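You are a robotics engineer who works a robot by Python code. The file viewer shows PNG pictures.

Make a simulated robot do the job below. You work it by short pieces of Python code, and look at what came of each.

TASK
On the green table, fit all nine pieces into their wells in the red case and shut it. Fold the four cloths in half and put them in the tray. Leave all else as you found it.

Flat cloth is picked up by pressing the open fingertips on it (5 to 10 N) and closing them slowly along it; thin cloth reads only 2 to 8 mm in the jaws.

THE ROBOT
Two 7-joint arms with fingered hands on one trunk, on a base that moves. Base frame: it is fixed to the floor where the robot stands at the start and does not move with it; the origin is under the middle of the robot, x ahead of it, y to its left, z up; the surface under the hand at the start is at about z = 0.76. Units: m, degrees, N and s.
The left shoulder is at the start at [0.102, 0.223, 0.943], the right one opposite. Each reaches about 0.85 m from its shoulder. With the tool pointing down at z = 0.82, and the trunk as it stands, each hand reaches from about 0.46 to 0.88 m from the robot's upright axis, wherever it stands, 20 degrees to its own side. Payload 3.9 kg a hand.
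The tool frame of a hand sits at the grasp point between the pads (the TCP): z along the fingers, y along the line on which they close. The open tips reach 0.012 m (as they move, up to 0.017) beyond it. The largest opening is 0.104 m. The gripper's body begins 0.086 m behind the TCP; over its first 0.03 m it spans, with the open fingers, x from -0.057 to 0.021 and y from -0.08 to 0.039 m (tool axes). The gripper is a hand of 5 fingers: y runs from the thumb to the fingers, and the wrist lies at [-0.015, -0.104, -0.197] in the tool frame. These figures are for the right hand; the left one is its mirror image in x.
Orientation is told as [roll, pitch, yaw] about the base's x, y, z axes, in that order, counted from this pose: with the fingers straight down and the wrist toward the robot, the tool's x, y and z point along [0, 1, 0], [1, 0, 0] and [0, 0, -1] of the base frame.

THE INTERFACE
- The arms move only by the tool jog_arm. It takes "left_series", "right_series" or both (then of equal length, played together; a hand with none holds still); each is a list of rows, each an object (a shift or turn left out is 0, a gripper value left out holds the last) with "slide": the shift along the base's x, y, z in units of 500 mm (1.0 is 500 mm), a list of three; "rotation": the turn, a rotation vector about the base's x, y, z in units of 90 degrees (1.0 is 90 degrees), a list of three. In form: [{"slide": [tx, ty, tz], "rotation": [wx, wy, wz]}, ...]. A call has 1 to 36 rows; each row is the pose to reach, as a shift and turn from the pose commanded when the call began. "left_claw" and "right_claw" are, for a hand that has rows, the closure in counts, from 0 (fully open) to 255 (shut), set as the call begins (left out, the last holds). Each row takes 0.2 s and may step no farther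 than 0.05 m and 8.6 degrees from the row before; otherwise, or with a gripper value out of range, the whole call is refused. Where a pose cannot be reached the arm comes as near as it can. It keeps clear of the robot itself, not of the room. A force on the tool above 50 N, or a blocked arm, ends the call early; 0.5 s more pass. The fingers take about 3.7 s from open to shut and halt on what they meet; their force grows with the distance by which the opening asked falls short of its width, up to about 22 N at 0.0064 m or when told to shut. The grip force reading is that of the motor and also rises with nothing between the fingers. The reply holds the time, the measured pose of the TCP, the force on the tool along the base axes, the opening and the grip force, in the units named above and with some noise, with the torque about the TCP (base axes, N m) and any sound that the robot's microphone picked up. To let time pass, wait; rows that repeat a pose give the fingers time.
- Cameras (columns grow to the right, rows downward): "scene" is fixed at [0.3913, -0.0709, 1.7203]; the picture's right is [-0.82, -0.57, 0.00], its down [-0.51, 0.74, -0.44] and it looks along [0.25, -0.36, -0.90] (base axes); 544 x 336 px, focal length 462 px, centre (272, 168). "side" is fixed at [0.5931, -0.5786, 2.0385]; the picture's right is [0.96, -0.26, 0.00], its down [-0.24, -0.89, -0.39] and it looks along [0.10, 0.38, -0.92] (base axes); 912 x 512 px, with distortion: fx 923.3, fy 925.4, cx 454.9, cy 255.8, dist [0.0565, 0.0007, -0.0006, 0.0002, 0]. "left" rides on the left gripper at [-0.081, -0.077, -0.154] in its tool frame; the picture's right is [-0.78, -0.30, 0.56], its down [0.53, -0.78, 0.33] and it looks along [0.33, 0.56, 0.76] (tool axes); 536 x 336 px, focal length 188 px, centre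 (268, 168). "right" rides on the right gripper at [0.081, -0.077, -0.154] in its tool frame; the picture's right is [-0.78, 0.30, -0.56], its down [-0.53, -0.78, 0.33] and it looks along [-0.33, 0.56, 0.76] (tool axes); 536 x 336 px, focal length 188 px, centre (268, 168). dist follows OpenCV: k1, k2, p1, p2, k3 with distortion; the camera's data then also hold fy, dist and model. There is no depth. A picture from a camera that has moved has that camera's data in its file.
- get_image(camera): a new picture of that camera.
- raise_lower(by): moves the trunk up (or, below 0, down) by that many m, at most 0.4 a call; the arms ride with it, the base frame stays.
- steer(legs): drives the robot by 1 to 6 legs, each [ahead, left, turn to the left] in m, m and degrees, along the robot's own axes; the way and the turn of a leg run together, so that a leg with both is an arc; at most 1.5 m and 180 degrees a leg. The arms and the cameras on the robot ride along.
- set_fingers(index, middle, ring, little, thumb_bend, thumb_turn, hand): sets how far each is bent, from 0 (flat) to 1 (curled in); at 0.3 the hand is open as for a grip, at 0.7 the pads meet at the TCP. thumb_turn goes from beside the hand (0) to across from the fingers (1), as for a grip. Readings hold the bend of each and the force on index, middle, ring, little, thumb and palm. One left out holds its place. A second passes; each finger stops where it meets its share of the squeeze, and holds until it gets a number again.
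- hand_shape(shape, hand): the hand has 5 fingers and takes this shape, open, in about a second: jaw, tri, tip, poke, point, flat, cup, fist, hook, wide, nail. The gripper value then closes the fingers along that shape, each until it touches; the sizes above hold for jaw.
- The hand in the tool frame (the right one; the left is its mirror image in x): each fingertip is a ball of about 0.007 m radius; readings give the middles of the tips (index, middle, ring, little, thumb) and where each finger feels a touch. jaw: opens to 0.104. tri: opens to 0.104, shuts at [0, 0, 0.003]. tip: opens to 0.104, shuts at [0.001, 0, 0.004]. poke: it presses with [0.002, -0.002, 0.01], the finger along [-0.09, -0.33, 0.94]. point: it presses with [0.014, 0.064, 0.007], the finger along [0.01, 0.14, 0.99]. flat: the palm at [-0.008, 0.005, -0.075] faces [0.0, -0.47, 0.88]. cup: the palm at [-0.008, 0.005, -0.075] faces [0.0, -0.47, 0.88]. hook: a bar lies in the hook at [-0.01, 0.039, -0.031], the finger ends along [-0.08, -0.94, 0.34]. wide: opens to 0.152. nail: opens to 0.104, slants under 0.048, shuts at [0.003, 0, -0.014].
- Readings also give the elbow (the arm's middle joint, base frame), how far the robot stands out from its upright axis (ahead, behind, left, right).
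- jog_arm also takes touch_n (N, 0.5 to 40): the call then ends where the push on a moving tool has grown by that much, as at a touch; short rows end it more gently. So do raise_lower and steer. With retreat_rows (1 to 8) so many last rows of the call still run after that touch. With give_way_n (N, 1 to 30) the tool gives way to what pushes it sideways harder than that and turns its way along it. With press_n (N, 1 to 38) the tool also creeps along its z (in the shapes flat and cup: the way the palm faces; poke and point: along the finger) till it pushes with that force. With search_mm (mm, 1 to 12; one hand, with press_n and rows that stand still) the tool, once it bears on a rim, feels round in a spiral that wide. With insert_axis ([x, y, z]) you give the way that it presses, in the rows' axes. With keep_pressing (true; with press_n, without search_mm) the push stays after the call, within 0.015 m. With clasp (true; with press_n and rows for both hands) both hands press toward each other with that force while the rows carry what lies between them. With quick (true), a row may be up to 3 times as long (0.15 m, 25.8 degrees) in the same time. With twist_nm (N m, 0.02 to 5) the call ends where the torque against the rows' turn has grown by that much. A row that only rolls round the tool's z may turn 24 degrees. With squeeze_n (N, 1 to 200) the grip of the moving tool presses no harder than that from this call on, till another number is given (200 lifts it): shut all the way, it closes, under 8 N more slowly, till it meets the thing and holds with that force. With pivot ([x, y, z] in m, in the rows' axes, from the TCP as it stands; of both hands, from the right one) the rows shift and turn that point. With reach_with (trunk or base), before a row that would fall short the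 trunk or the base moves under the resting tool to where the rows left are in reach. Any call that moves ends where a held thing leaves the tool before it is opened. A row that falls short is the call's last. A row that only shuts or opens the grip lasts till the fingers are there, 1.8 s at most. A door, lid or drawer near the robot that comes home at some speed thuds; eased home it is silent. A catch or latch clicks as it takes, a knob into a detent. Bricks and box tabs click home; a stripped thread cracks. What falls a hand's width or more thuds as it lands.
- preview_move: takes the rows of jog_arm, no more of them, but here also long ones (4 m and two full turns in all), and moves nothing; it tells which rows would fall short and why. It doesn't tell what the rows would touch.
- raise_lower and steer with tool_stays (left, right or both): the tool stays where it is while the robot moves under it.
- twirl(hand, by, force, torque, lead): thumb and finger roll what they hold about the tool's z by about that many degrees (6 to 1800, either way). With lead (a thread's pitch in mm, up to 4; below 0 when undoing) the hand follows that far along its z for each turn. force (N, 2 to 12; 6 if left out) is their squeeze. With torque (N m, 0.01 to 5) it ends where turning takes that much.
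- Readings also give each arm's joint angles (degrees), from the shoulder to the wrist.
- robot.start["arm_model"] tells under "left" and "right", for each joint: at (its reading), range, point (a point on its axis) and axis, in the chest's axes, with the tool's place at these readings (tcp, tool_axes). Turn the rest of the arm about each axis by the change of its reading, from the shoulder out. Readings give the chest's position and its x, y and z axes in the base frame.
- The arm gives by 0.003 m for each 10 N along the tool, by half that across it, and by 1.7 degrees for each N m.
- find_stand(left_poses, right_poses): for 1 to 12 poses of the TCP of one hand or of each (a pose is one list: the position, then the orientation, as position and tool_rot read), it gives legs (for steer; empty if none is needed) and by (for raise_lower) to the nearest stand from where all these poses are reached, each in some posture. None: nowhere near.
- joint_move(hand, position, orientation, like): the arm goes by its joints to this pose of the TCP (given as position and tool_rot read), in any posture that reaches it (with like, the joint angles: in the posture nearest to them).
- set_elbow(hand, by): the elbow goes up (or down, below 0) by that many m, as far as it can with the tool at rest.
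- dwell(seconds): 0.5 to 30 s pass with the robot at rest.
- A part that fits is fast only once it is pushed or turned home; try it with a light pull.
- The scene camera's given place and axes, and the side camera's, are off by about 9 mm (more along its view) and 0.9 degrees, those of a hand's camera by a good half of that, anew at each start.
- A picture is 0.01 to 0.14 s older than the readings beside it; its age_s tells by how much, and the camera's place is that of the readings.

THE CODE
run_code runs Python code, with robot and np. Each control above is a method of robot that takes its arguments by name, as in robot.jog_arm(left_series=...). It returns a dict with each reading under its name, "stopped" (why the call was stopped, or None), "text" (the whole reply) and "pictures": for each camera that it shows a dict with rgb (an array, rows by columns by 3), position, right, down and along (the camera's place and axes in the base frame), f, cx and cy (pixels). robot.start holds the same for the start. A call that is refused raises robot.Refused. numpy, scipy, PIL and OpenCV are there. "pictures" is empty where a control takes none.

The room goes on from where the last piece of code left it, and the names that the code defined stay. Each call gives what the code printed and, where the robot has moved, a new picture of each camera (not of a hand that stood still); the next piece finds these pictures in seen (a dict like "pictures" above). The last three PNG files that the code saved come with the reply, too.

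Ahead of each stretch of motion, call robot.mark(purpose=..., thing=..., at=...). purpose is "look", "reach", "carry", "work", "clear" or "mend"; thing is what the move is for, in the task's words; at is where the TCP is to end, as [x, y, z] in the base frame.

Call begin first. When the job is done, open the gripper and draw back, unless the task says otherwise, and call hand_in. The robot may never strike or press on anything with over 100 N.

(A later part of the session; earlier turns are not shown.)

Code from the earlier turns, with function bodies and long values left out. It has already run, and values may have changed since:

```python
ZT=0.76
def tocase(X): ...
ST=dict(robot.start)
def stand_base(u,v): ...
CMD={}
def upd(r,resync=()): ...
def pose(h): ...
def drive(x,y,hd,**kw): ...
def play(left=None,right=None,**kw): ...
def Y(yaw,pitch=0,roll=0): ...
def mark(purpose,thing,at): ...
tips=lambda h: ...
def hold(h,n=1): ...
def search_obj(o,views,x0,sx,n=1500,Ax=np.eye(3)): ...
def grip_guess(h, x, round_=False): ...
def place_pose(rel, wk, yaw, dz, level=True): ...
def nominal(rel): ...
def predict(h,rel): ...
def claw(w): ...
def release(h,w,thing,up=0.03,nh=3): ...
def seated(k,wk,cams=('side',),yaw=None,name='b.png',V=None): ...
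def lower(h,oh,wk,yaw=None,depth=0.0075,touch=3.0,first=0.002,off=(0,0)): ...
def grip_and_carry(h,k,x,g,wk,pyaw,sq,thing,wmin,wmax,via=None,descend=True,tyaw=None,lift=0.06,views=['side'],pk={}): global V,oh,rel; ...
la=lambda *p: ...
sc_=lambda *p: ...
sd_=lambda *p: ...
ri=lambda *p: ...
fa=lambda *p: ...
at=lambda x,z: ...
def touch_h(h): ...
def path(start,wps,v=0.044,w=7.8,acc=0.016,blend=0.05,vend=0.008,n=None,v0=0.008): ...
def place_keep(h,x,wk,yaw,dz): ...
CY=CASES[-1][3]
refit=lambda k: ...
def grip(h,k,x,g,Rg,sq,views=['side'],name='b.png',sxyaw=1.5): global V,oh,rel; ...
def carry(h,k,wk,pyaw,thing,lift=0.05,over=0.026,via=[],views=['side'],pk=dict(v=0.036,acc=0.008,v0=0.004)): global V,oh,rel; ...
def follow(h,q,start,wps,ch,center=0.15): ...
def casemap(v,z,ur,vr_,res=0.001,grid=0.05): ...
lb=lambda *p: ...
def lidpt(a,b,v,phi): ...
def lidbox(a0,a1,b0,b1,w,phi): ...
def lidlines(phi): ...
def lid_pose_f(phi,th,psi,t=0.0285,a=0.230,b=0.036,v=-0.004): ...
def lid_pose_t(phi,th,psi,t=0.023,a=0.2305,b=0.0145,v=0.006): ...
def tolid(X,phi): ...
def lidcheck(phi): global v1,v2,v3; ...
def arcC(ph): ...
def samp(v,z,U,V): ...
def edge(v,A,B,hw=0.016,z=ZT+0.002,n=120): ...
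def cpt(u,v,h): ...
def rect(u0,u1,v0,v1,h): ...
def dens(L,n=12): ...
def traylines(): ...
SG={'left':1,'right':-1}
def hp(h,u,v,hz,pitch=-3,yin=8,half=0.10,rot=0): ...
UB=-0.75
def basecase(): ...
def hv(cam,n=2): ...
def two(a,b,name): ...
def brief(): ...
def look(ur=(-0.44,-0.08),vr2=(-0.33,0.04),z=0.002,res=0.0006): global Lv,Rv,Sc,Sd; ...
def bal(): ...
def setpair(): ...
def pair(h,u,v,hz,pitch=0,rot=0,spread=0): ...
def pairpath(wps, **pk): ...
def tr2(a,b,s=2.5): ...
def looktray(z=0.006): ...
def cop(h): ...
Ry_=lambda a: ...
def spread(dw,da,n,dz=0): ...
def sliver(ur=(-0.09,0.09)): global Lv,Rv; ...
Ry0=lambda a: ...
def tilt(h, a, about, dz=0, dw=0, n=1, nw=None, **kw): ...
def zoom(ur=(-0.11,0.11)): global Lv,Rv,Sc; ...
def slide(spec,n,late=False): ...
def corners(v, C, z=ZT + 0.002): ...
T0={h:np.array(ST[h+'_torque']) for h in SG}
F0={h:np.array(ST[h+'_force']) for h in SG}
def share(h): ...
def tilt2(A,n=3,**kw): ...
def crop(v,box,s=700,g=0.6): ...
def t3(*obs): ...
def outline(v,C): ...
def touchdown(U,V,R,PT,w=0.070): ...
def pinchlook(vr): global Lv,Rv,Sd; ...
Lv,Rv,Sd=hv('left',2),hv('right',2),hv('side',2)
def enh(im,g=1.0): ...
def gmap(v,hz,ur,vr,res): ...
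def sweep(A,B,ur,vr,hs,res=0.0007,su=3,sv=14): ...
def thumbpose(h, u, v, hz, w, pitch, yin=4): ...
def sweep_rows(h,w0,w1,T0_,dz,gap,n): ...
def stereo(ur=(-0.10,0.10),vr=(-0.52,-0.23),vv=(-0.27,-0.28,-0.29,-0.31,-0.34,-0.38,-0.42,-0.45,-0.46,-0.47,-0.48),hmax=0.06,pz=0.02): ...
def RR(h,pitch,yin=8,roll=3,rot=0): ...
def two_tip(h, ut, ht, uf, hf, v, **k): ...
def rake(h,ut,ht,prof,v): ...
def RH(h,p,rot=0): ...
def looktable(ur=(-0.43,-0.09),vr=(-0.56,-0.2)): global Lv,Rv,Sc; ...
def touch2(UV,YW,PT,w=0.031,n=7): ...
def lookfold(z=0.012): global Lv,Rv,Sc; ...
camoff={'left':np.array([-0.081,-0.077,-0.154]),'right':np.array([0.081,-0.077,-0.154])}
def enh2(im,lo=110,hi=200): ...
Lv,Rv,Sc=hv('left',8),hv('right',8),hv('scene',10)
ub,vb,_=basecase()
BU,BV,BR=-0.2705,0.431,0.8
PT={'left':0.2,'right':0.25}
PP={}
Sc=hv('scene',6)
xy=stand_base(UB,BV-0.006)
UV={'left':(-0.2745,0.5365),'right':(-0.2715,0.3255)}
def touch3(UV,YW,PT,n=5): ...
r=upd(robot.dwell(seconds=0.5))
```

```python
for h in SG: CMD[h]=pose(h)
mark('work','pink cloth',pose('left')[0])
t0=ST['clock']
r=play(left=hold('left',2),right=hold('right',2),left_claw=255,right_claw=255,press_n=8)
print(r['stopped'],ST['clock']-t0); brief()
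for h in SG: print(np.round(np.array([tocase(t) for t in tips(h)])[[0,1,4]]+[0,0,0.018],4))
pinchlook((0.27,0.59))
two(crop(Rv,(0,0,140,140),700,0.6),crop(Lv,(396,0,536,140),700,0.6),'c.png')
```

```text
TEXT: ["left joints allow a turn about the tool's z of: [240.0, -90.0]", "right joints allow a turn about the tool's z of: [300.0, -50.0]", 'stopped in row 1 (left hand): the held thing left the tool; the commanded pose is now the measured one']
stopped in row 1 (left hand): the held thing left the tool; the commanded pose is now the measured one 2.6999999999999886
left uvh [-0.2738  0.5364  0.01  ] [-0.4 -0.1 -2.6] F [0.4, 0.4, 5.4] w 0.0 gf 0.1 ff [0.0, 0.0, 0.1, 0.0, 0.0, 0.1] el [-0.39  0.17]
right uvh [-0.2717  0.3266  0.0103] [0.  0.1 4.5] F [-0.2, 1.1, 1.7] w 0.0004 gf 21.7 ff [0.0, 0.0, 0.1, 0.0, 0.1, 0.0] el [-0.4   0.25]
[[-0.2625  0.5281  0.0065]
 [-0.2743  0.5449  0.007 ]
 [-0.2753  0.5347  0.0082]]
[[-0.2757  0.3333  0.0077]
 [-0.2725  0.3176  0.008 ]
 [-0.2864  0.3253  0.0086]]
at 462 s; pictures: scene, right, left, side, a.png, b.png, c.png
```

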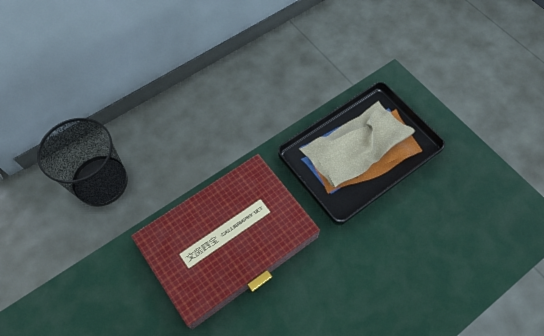

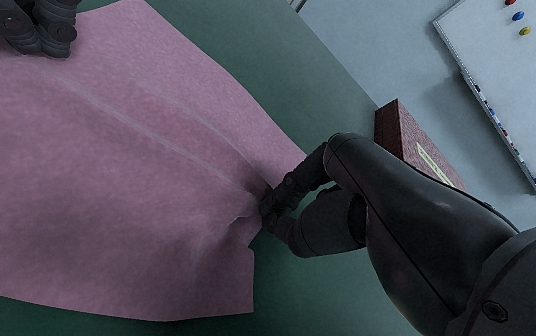

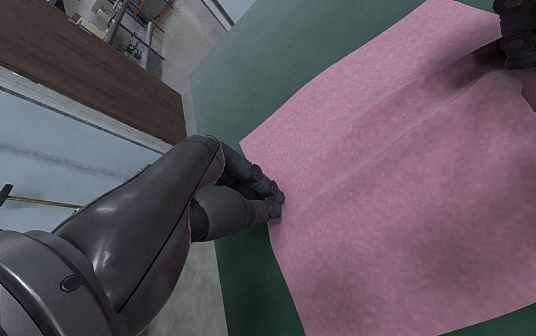

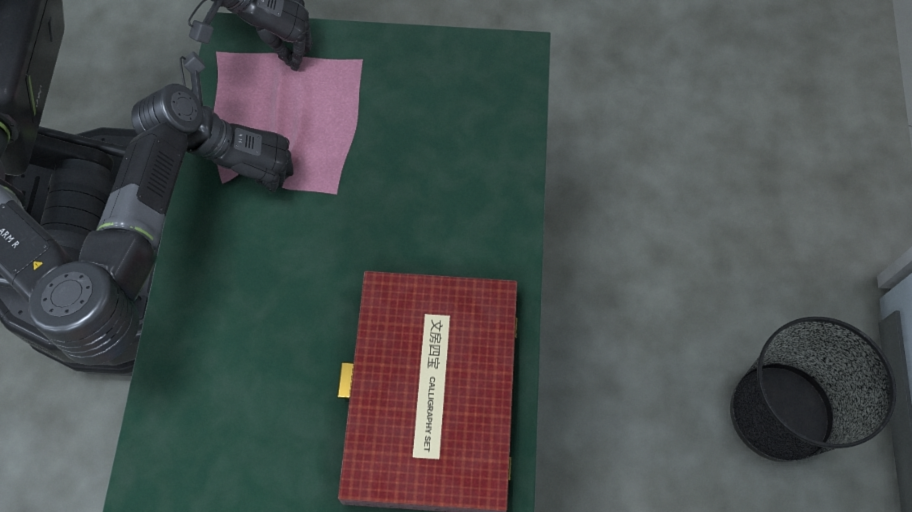

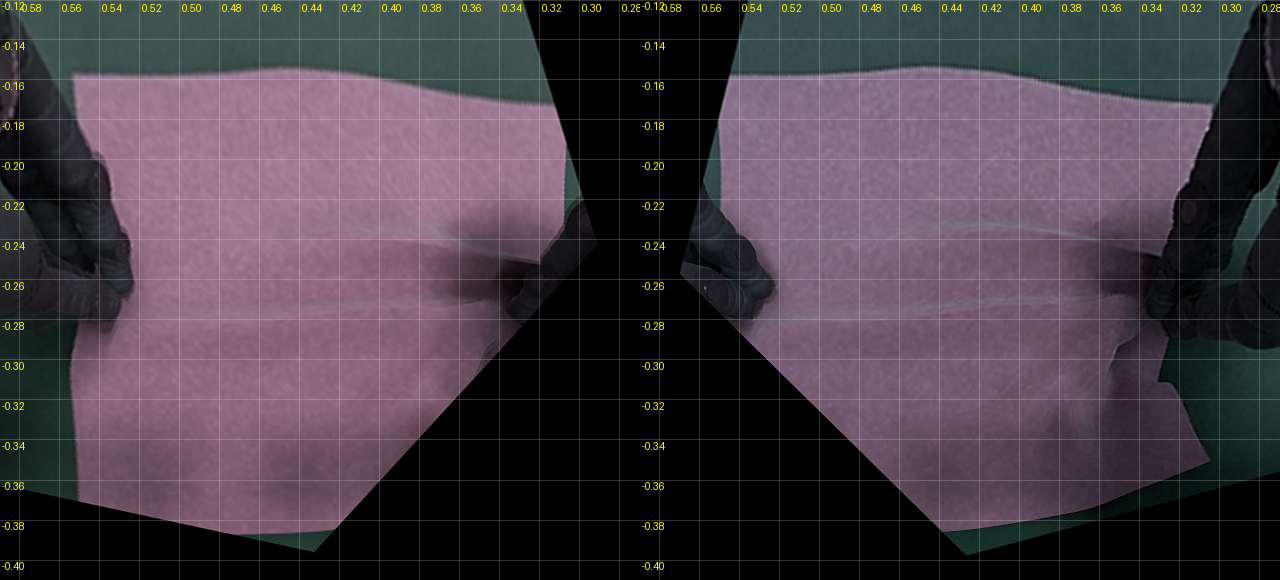

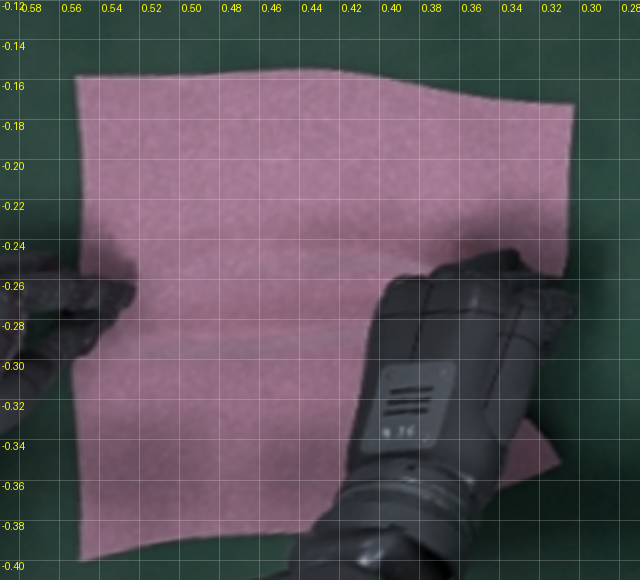

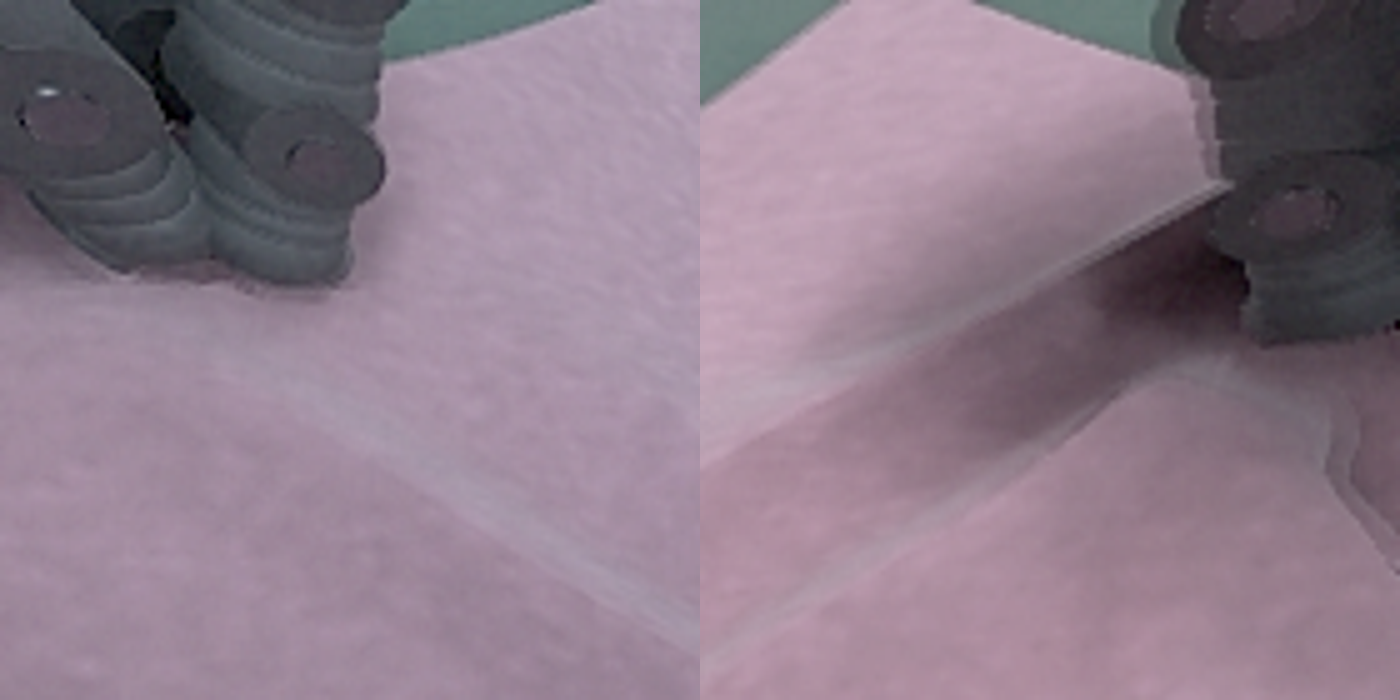

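```python
brief()
pinchlook((0.27,0.59))
```

```text
left uvh [-0.2738  0.5364  0.01  ] [-0.4 -0.1 -2.6] F [0.4, 0.4, 5.4] w 0.0 gf 0.1 ff [0.0, 0.0, 0.1, 0.0, 0.0, 0.1] el [-0.39  0.17]
right uvh [-0.2717  0.3266  0.0103] [0.  0.1 4.5] F [-0.2, 1.1, 1.7] w 0.0004 gf 21.7 ff [0.0, 0.0, 0.1, 0.0, 0.1, 0.0] el [-0.4   0.25]
at 462 s; pictures: a.png, b.png, c.png
```

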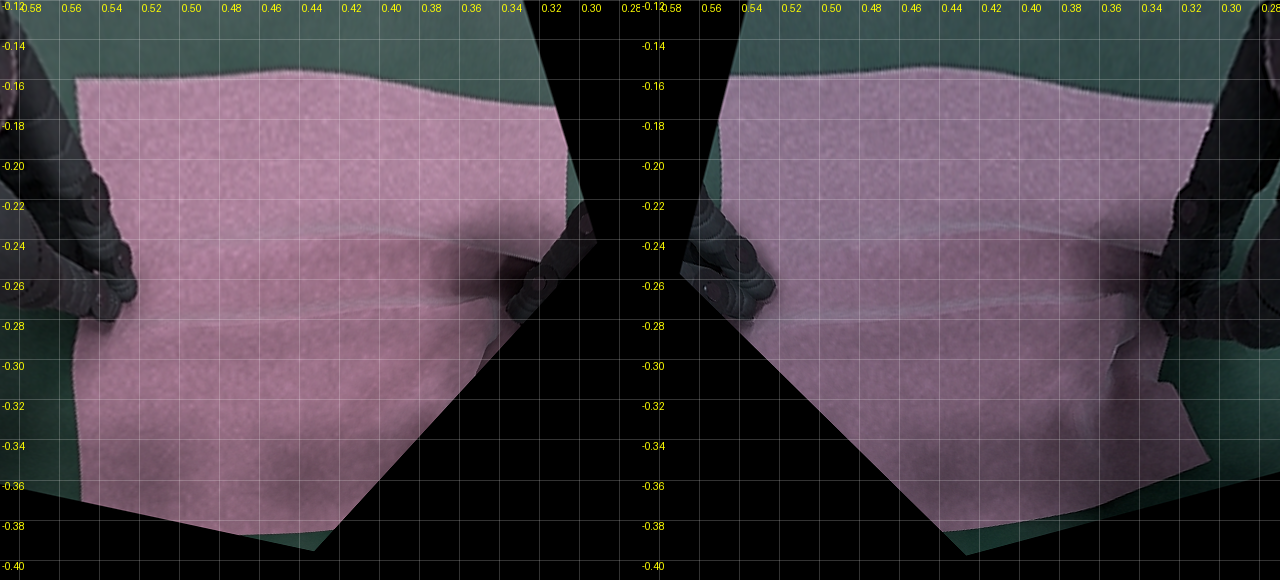

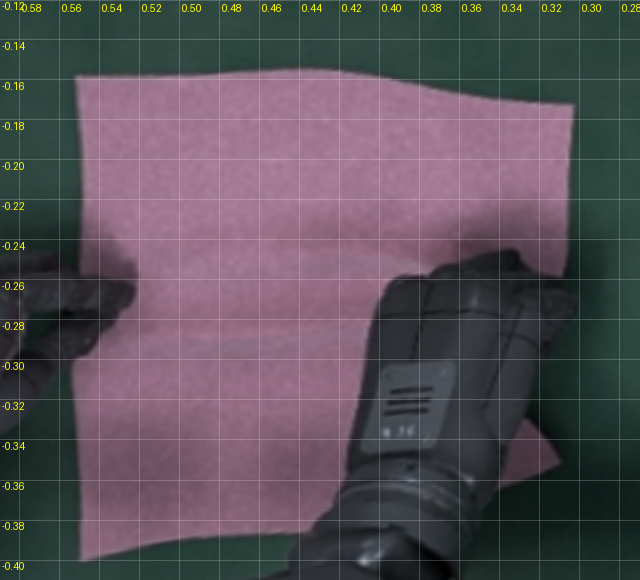

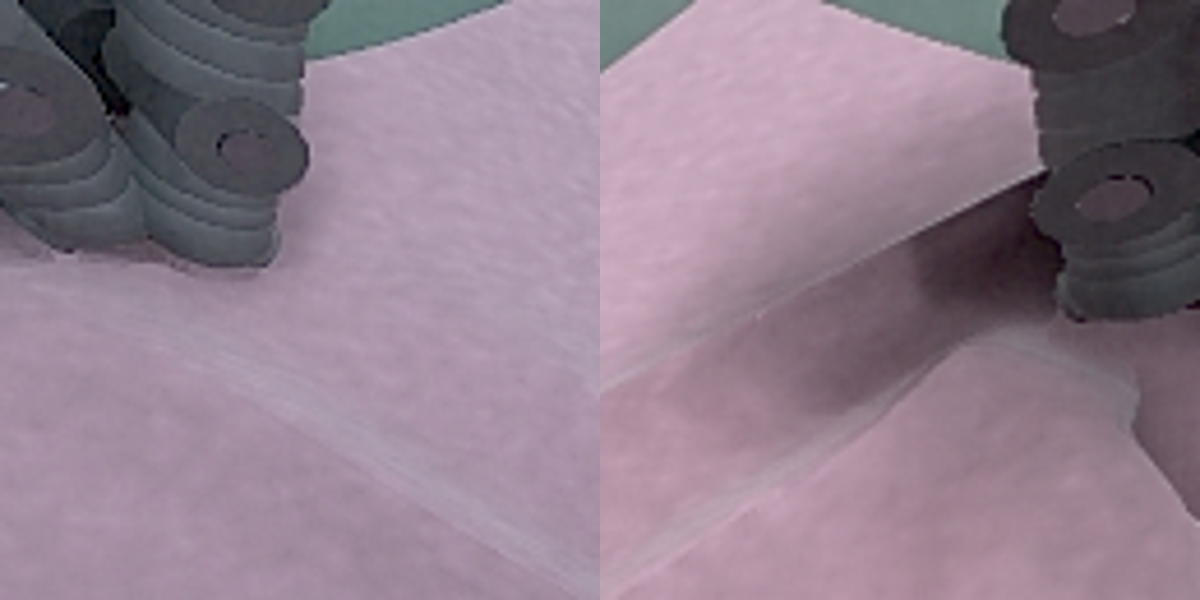

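```python
Sc=hv('scene',3)
casemap(Sc,ZT+0.002,(-0.43,-0.12),(0.25,0.59),0.0005,0.02).save('b.png')
from PIL import Image
two(crop(Lv,(330,0,536,260),700),crop(Rv,(0,0,206,260),700),'a.png')
Image.fromarray(Sd['p']['rgb'].astype('uint8')).save('c.png')
print(ST['right_fingertips'],ST['left_fingertips'])
print({k:v for k,v in ST.items() if 'touch' in k or 'bend' in k})
```

```text
[[0.007, -0.0035, 0.0026], [-0.0089, -0.0015, 0.0023], [-0.0253, -0.0068, -0.0614], [-0.0361, -0.0077, -0.0663], [-0.0001, -0.0148, 0.0017]] [[-0.0077, 0.0117, 0.0036], [0.0085, -0.0009, 0.0029], [0.0244, -0.0067, -0.0545], [0.0358, -0.0085, -0.062], [-0.0017, -0.0014, 0.0018]]
{'left_bend': [0.67, 0.72, 0.95, 0.96, 0.7, 1.0], 'right_bend': [0.72, 0.73, 0.99, 1.0, 0.63, 1.0], 'left_touch': [None, None, None, None, [-0.0026, -0.028, 0.012]], 'right_touch': [[0.0087, 0.0257, 0.0036], [-0.0077, 0.0242, 0.0043], None, None, [-0.0005, -0.0279, 0.0035]]}
at 462 s; pictures: b.png, a.png, c.png
```

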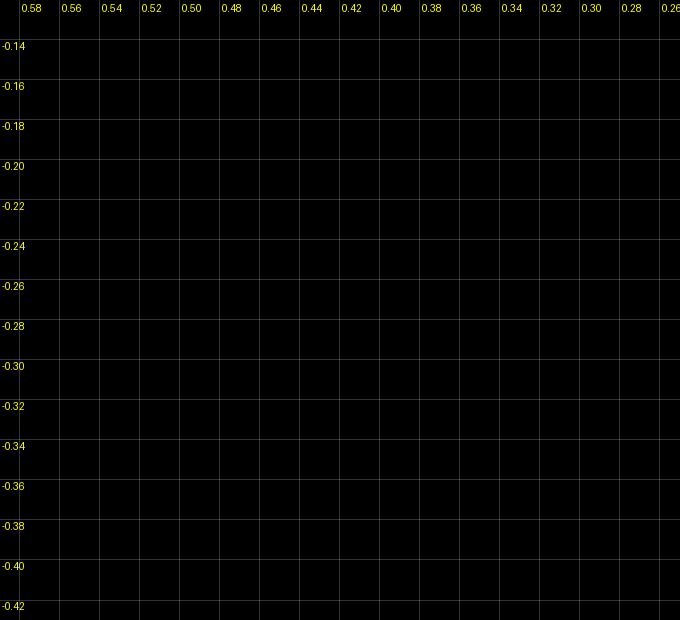

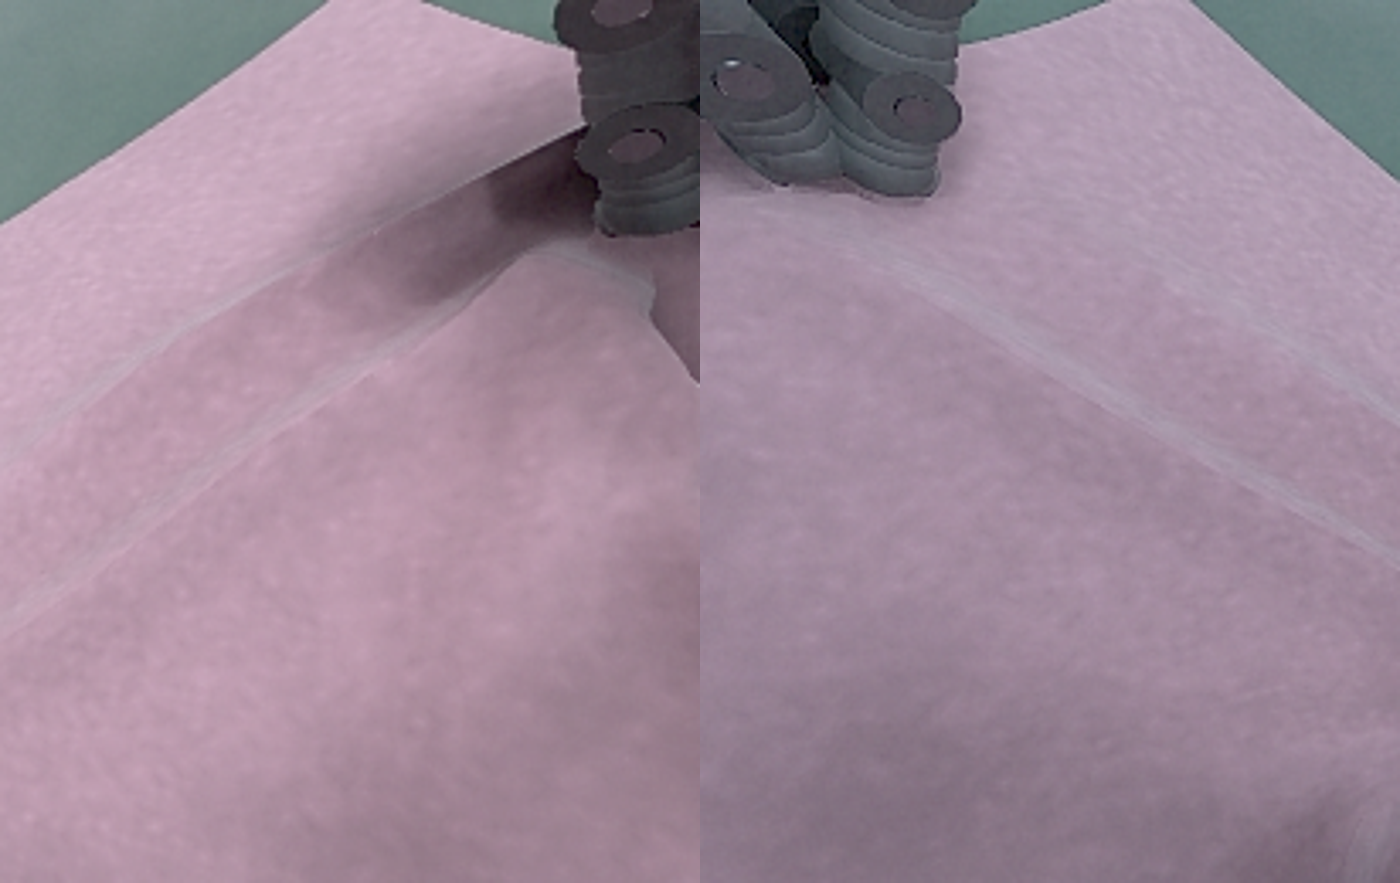

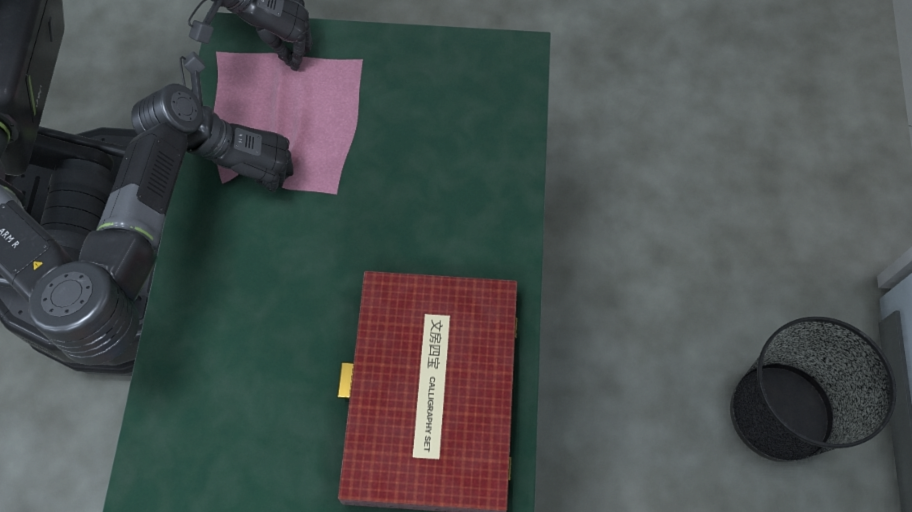

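```python
for h in SG: CMD[h]=pose(h)
mark('mend','pink cloth',cpt(-0.279,0.530,0.026))
PL=path(CMD['left'],[(cpt(-0.274,0.536,0.022),CMD['left'][1],0.004),(cpt(-0.279,0.530,0.026),Y(CY-3,pitch=-0.1))],v=0.008,acc=0.004,v0=0.005,vend=0.002,n=7)
PR=path(CMD['right'],[(CMD['right'][0]+[0,0,0.032],CMD['right'][1])],v=0.008,acc=0.003,v0=0.003,vend=0.002,n=7)
r=play(left=PL,right=PR,left_claw=claw(0.060)); print(r['stopped']); brief()
pinchlook((0.27,0.59))
```

```text
TEXT: ["left joints allow a turn about the tool's z of: [240.0, -90.0]", "right joints allow a turn about the tool's z of: [300.0, -50.0]"]
None
left uvh [-0.2798  0.5302  0.0245] [ 0.2 -0.2 -3.1] F [0.2, 0.2, -0.6] w 0.0603 gf 0.0 ff [0.0, 0.0, 0.1, 0.1, 0.0, 0.1] el [-0.39  0.18]
right uvh [-0.2717  0.3266  0.0421] [-0.   0.1  4.4] F [0.1, 0.5, 0.5] w 0.0 gf 21.9 ff [0.0, 0.0, 0.0, 0.0, 0.0, 0.0] el [-0.41  0.27]
at 464 s; pictures: scene, right, left, side, a.png, b.png, c.png
```

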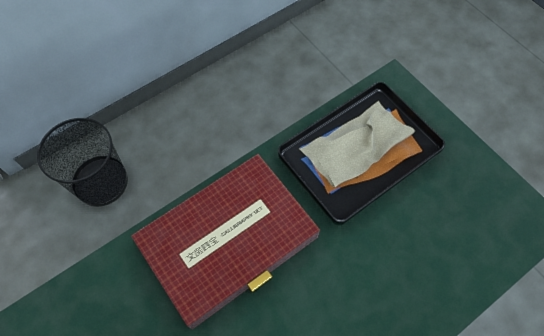

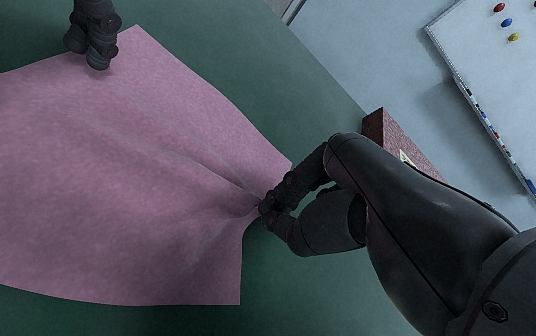

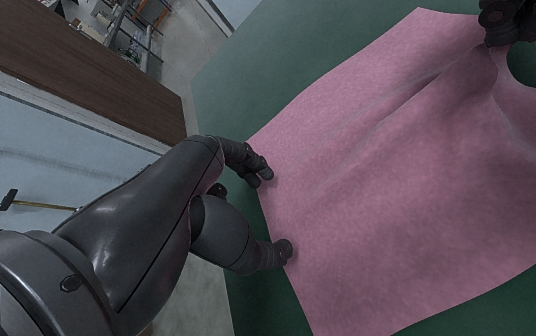

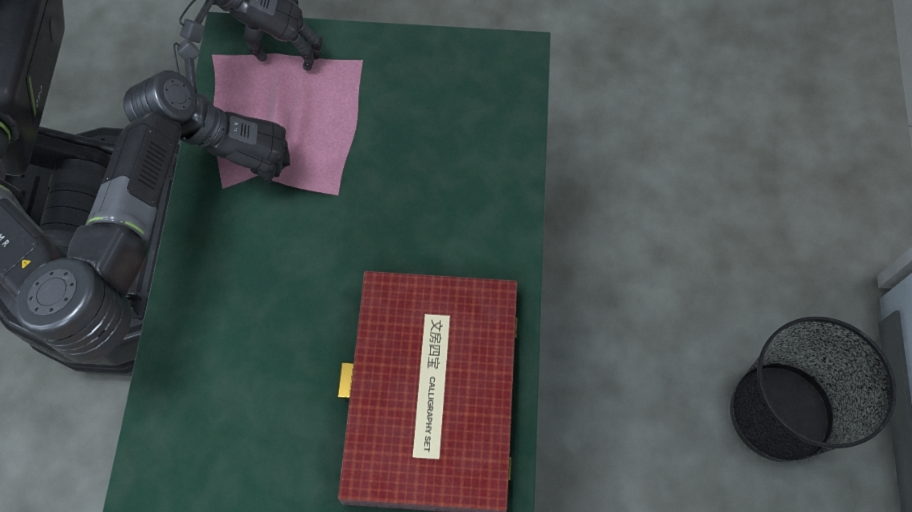

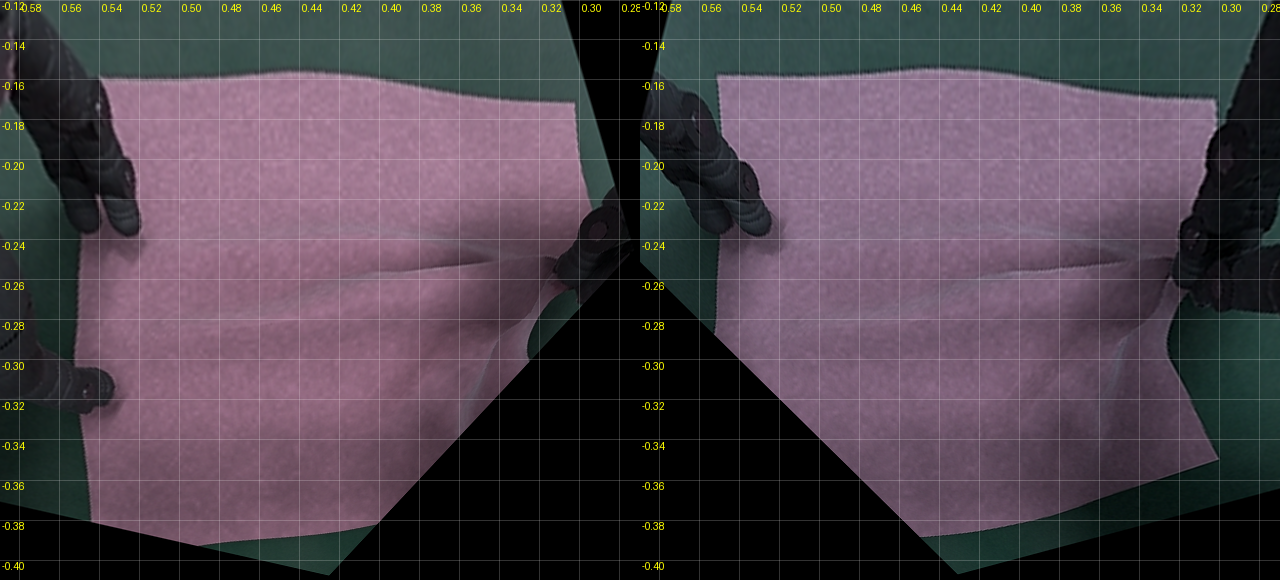

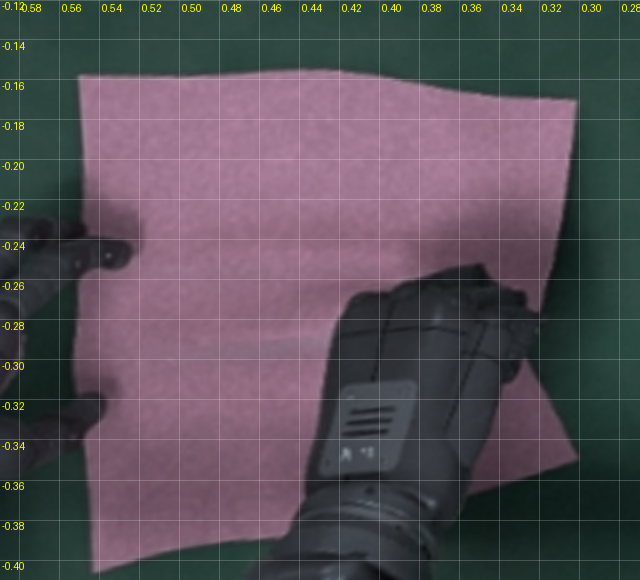

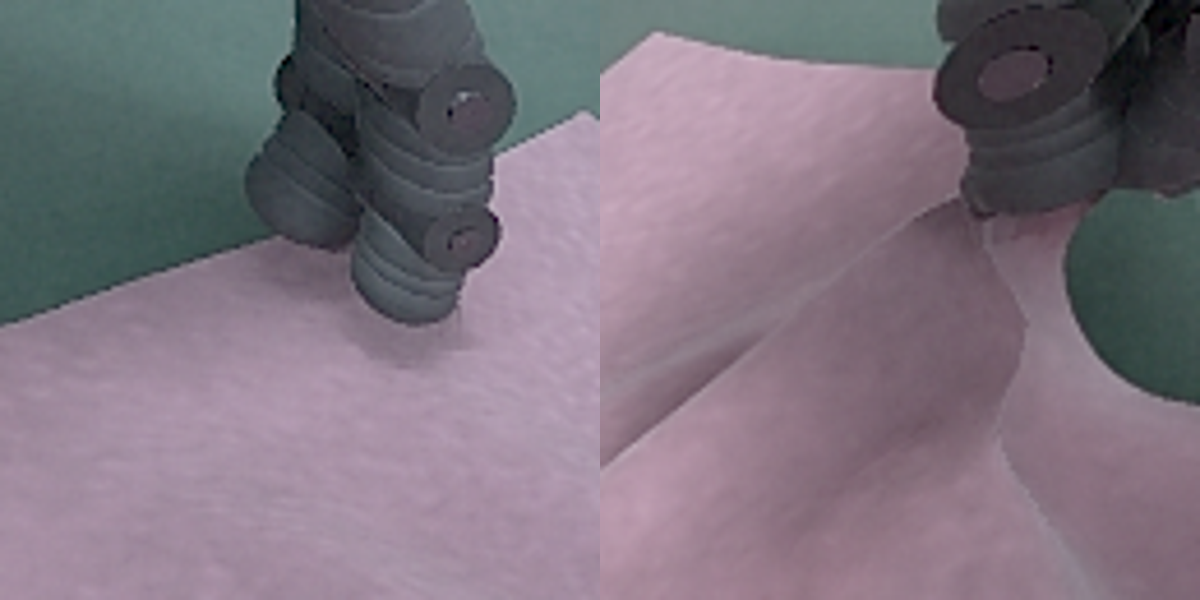

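```python
h='left'; CMD[h]=pose(h)
mark('reach','pink cloth',cpt(-0.2815,0.529,0.011))
G=lambda z:(cpt(-0.2815,0.529,z),Y(CY-3,pitch=-0.1))
r=play(left=path(CMD[h],[G(0.0145)],v=0.012,acc=0.004,v0=0.005,vend=0.003,n=3)); print(r['stopped']); brief()
F0[h]=np.array(ST[h+'_force']); T0[h]=np.array(ST[h+'_torque'])
r=play(left=[G(z) for z in (0.0125,0.012,0.012,0.012)],press_n=8)
print(r['stopped'],np.round(share(h),2)); brief()
print(np.round(np.array([tocase(t) for t in tips(h)])[[0,1,4]]+[0,0,0.018],4))
pinchlook((0.27,0.59))
```

```text
TEXT: ["left joints allow a turn about the tool's z of: [250.0, -90.0]"]
None
left uvh [-0.2812  0.529   0.0143] [-0.2  0.2 -3. ] F [0.5, 0.2, -0.2] w 0.0603 gf 0.0 ff [0.0, 0.1, 0.0, 0.1, 0.1, 0.0] el [-0.39  0.17]
right uvh [-0.2718  0.3268  0.0418] [-0.   0.1  4.4] F [0.1, 0.1, 0.4] w 0.0 gf 22.2 ff [0.0, 0.0, 0.1, 0.0, 0.0, 0.0] el [-0.41  0.27]
TEXT: ["left joints allow a turn about the tool's z of: [250.0, -90.0]"]
None [8.31 0.73]
left uvh [-0.2806  0.5292  0.0103] [-0.1 -0.2 -2.8] F [0.5, 2.0, 8.1] w 0.0599 gf 0.1 ff [0.0, 0.1, 0.0, 0.1, 0.0, 0.0] el [-0.39  0.17]
right uvh [-0.2719  0.3268  0.0417] [0.  0.1 4.5] F [0.2, 0.4, 0.3] w 0.0 gf 21.7 ff [0.1, 0.1, 0.1, 0.0, 0.1, 0.0] el [-0.41  0.27]
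[[-0.2445  0.5187  0.0067]
 [-0.244   0.536   0.0058]
 [-0.3186  0.5319  0.0073]]
at 466 s; pictures: scene, left, side, a.png, b.png, c.png
```

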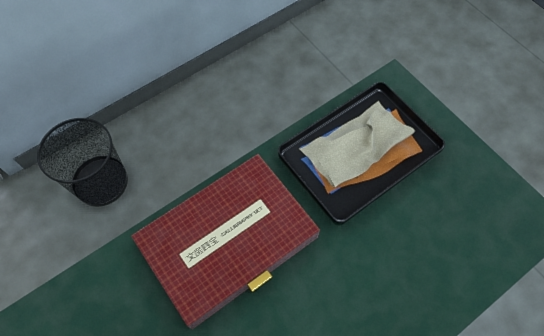

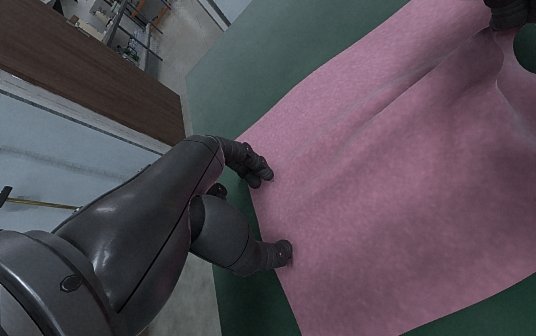

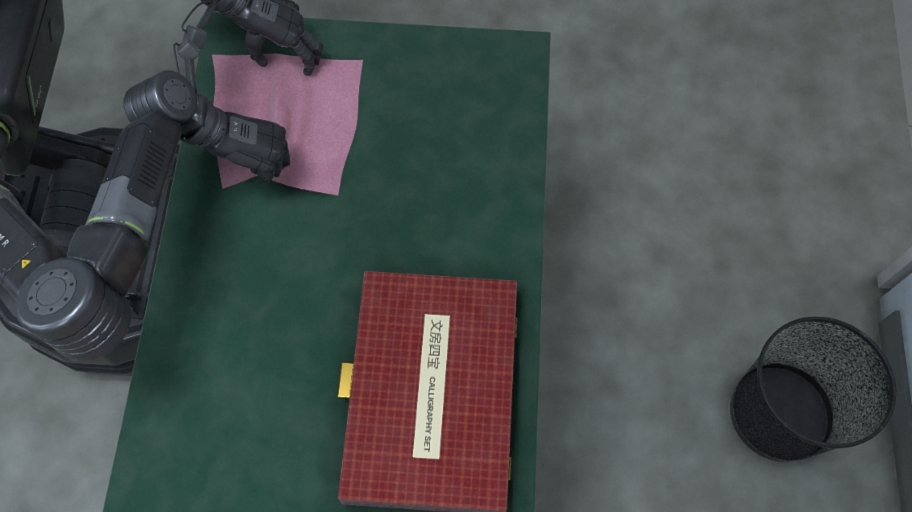

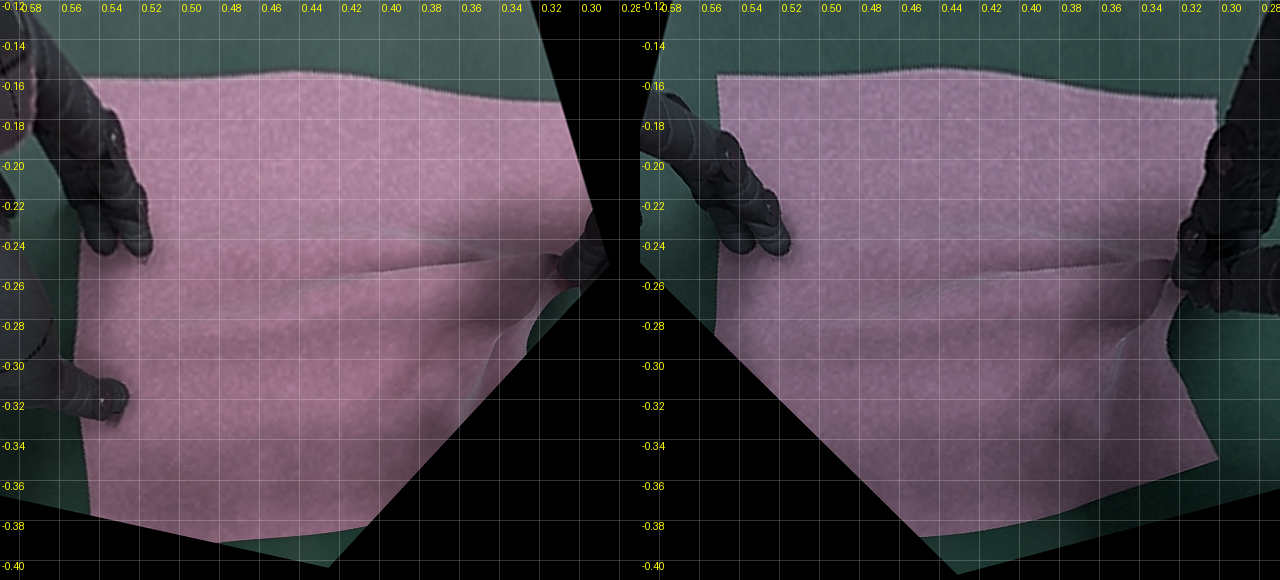

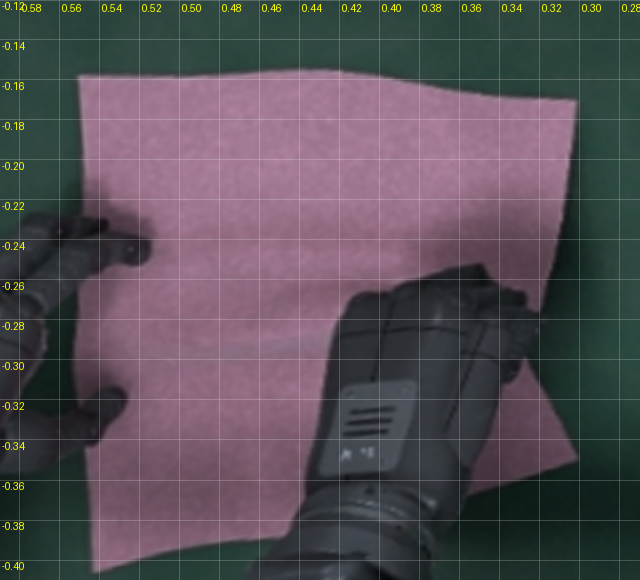

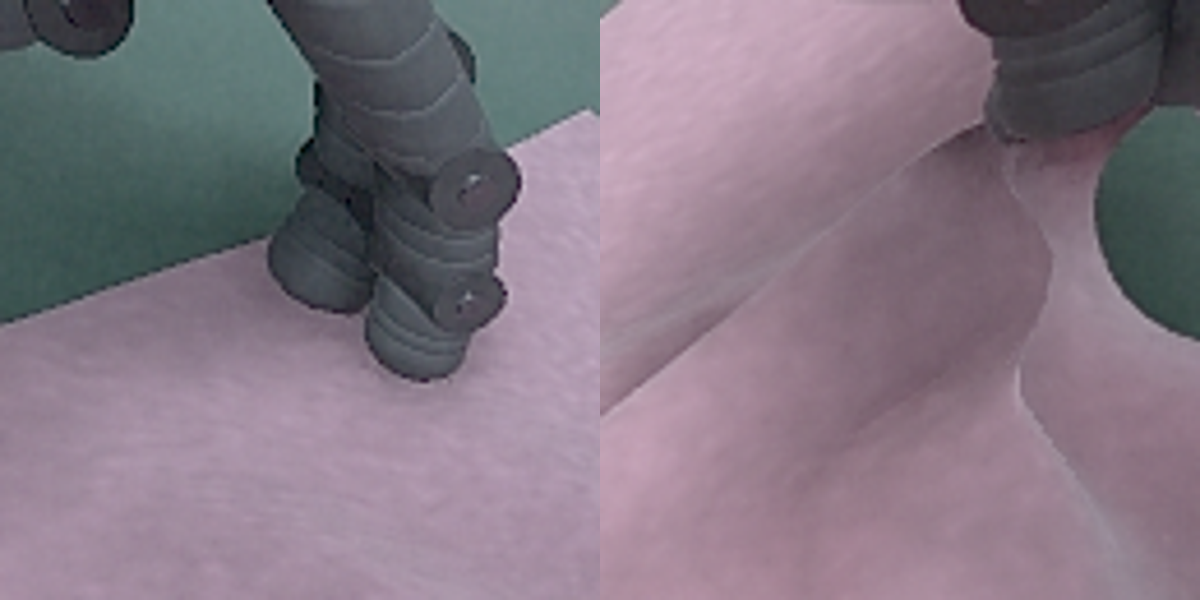

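```python
mark('work','pink cloth',CMD['left'][0])
r=play(left=hold('left',2),left_claw=255,press_n=8); print(r['stopped']); brief()
print(np.round(np.array([tocase(t) for t in tips('left')])[[0,1,4]]+[0,0,0.018],4))
pinchlook((0.27,0.59))
```

```text
TEXT: ["left joints allow a turn about the tool's z of: [250.0, -90.0]"]
None
left uvh [-0.2808  0.5282  0.0088] [ 0.   0.  -2.9] F [-0.3, -1.3, 5.0] w 0.0144 gf 22.4 ff [0.1, 0.1, 0.0, 0.0, 0.1, 0.0] el [-0.39  0.17]
right uvh [-0.2719  0.3267  0.042 ] [0.1 0.1 4.5] F [0.3, 0.7, 0.4] w 0.0 gf 22.3 ff [0.0, 0.0, 0.0, 0.1, 0.0, 0.0] el [-0.41  0.27]
[[-0.268   0.5192  0.0067]
 [-0.277   0.5381  0.008 ]
 [-0.2857  0.5253  0.0098]]
at 470 s; pictures: scene, left, side, a.png, b.png, c.png
```

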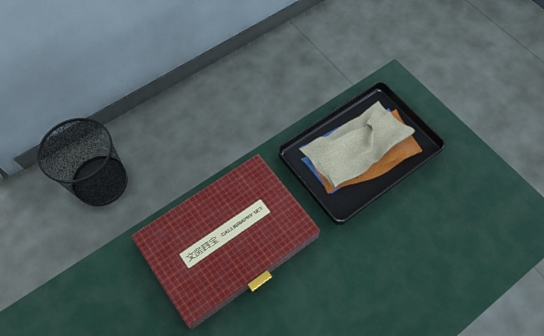

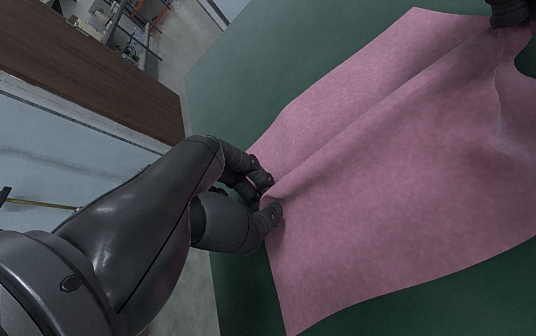

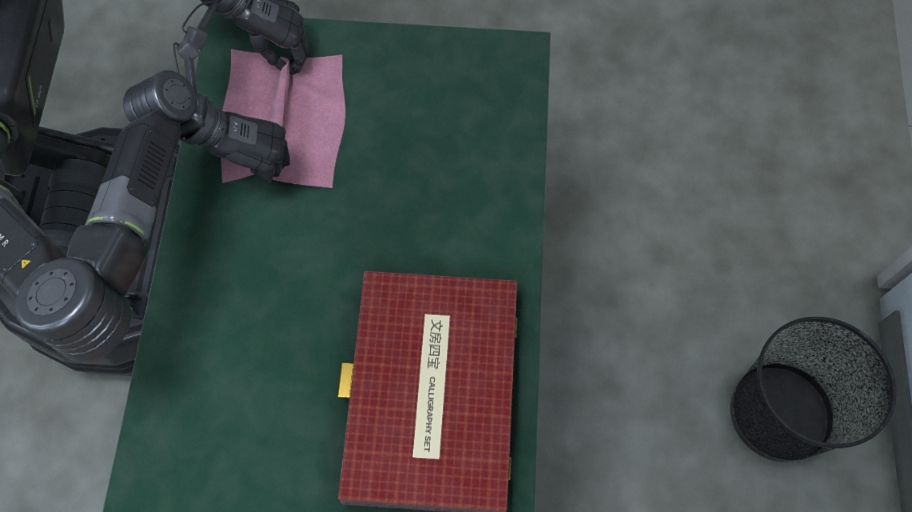

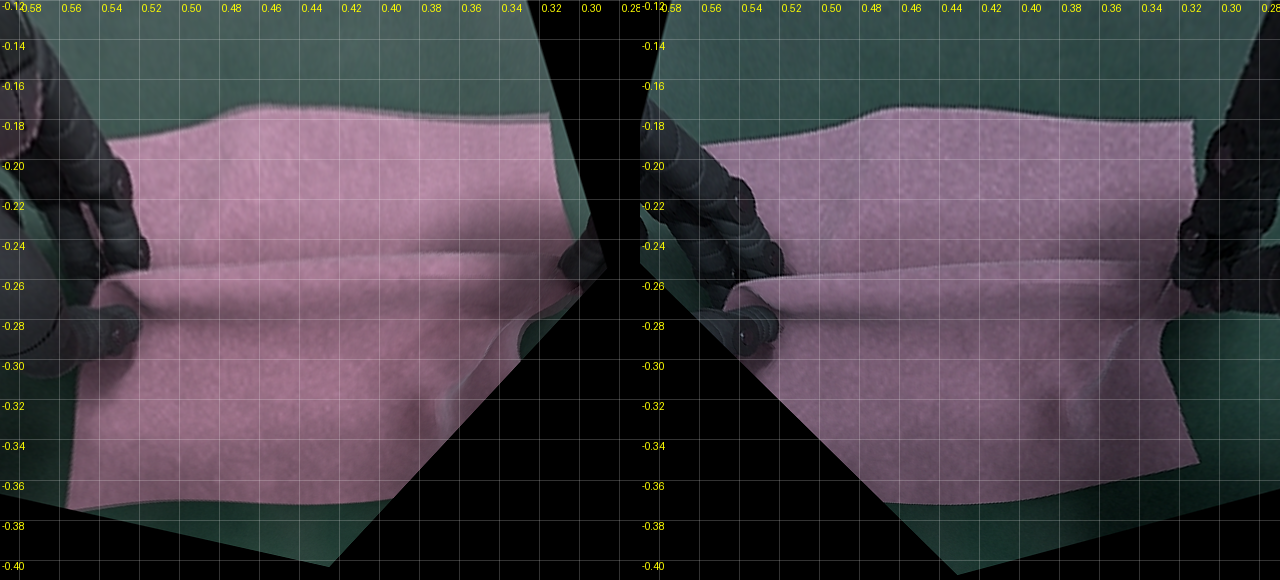

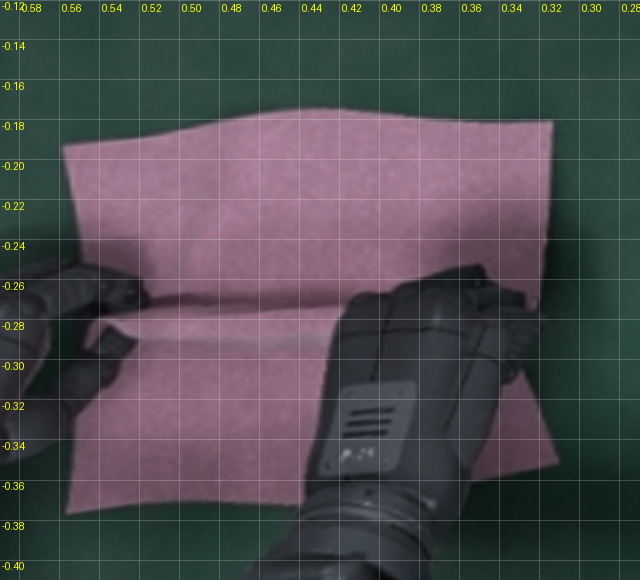

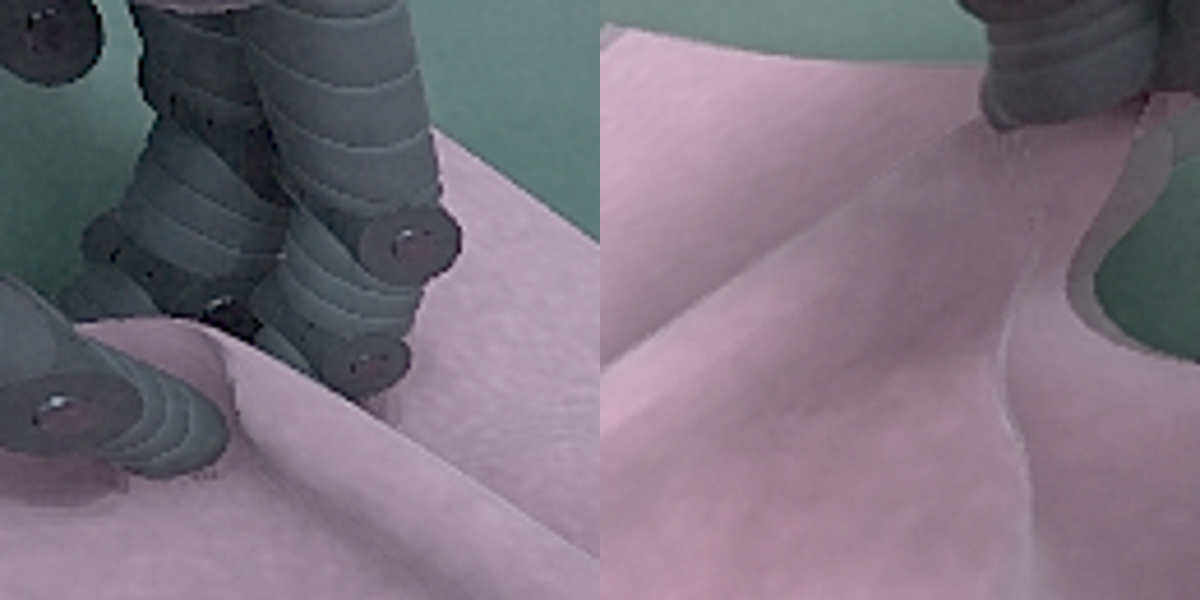

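```python
for h in SG: CMD[h]=pose(h)
mark('work','pink cloth',cpt(-0.281,0.528,0.15))
PL=path(CMD['left'],[(cpt(-0.2808,0.5282,0.150),CMD['left'][1])],v=0.022,acc=0.005,v0=0.003,vend=0.004)
N=len(PL); PR=[]
for p_,R_ in PL:
    z=p_[2]-ZT; zr=0.5*((0.042+z+0.008)+np.sqrt((z+0.008-0.042)**2+0.008**2))-0.0006
    t=(z-0.009)/(0.141)
    PR.append((cpt(-0.2719-0.003*t,0.3267,zr),CMD['right'][1]))
print(N,[round(p[0][2]-ZT,3) for p in PR])
r=play(left=PL,right=PR); print(r['stopped']); brief()
Lv,Rv,Sd=hv('left',1),hv('right',1),hv('side',1)
two(crop(Lv,(236,0,536,336),640),crop(Rv,(0,0,300,336),640),'a.png')
crop(Sd,(150,0,420,220),800).save('b.png')
```

```text
11 [np.float64(0.042), np.float64(0.043), np.float64(0.047), np.float64(0.062), np.float64(0.082), np.float64(0.102), np.float64(0.119), np.float64(0.133), np.float64(0.144), np.float64(0.152), np.float64(0.158)]
TEXT: ["left joints allow a turn about the tool's z of: [220.0, -130.0]", "right joints allow a turn about the tool's z of: [260.0, -50.0]"]
None
left uvh [-0.2812  0.5288  0.1468] [ 0.   0.3 -2.9] F [0.3, 0.0, -0.4] w 0.0015 gf 22.0 ff [0.0, 0.1, 0.1, 0.0, 0.0, 0.0] el [-0.39  0.26]
right uvh [-0.2749  0.3263  0.1577] [0.  0.1 4.5] F [0.5, 0.5, 0.4] w 0.0 gf 21.8 ff [0.0, 0.0, 0.0, 0.0, 0.0, 0.1] el [-0.43  0.32]
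at 473 s; pictures: scene, right, left, side, a.png, b.png
```

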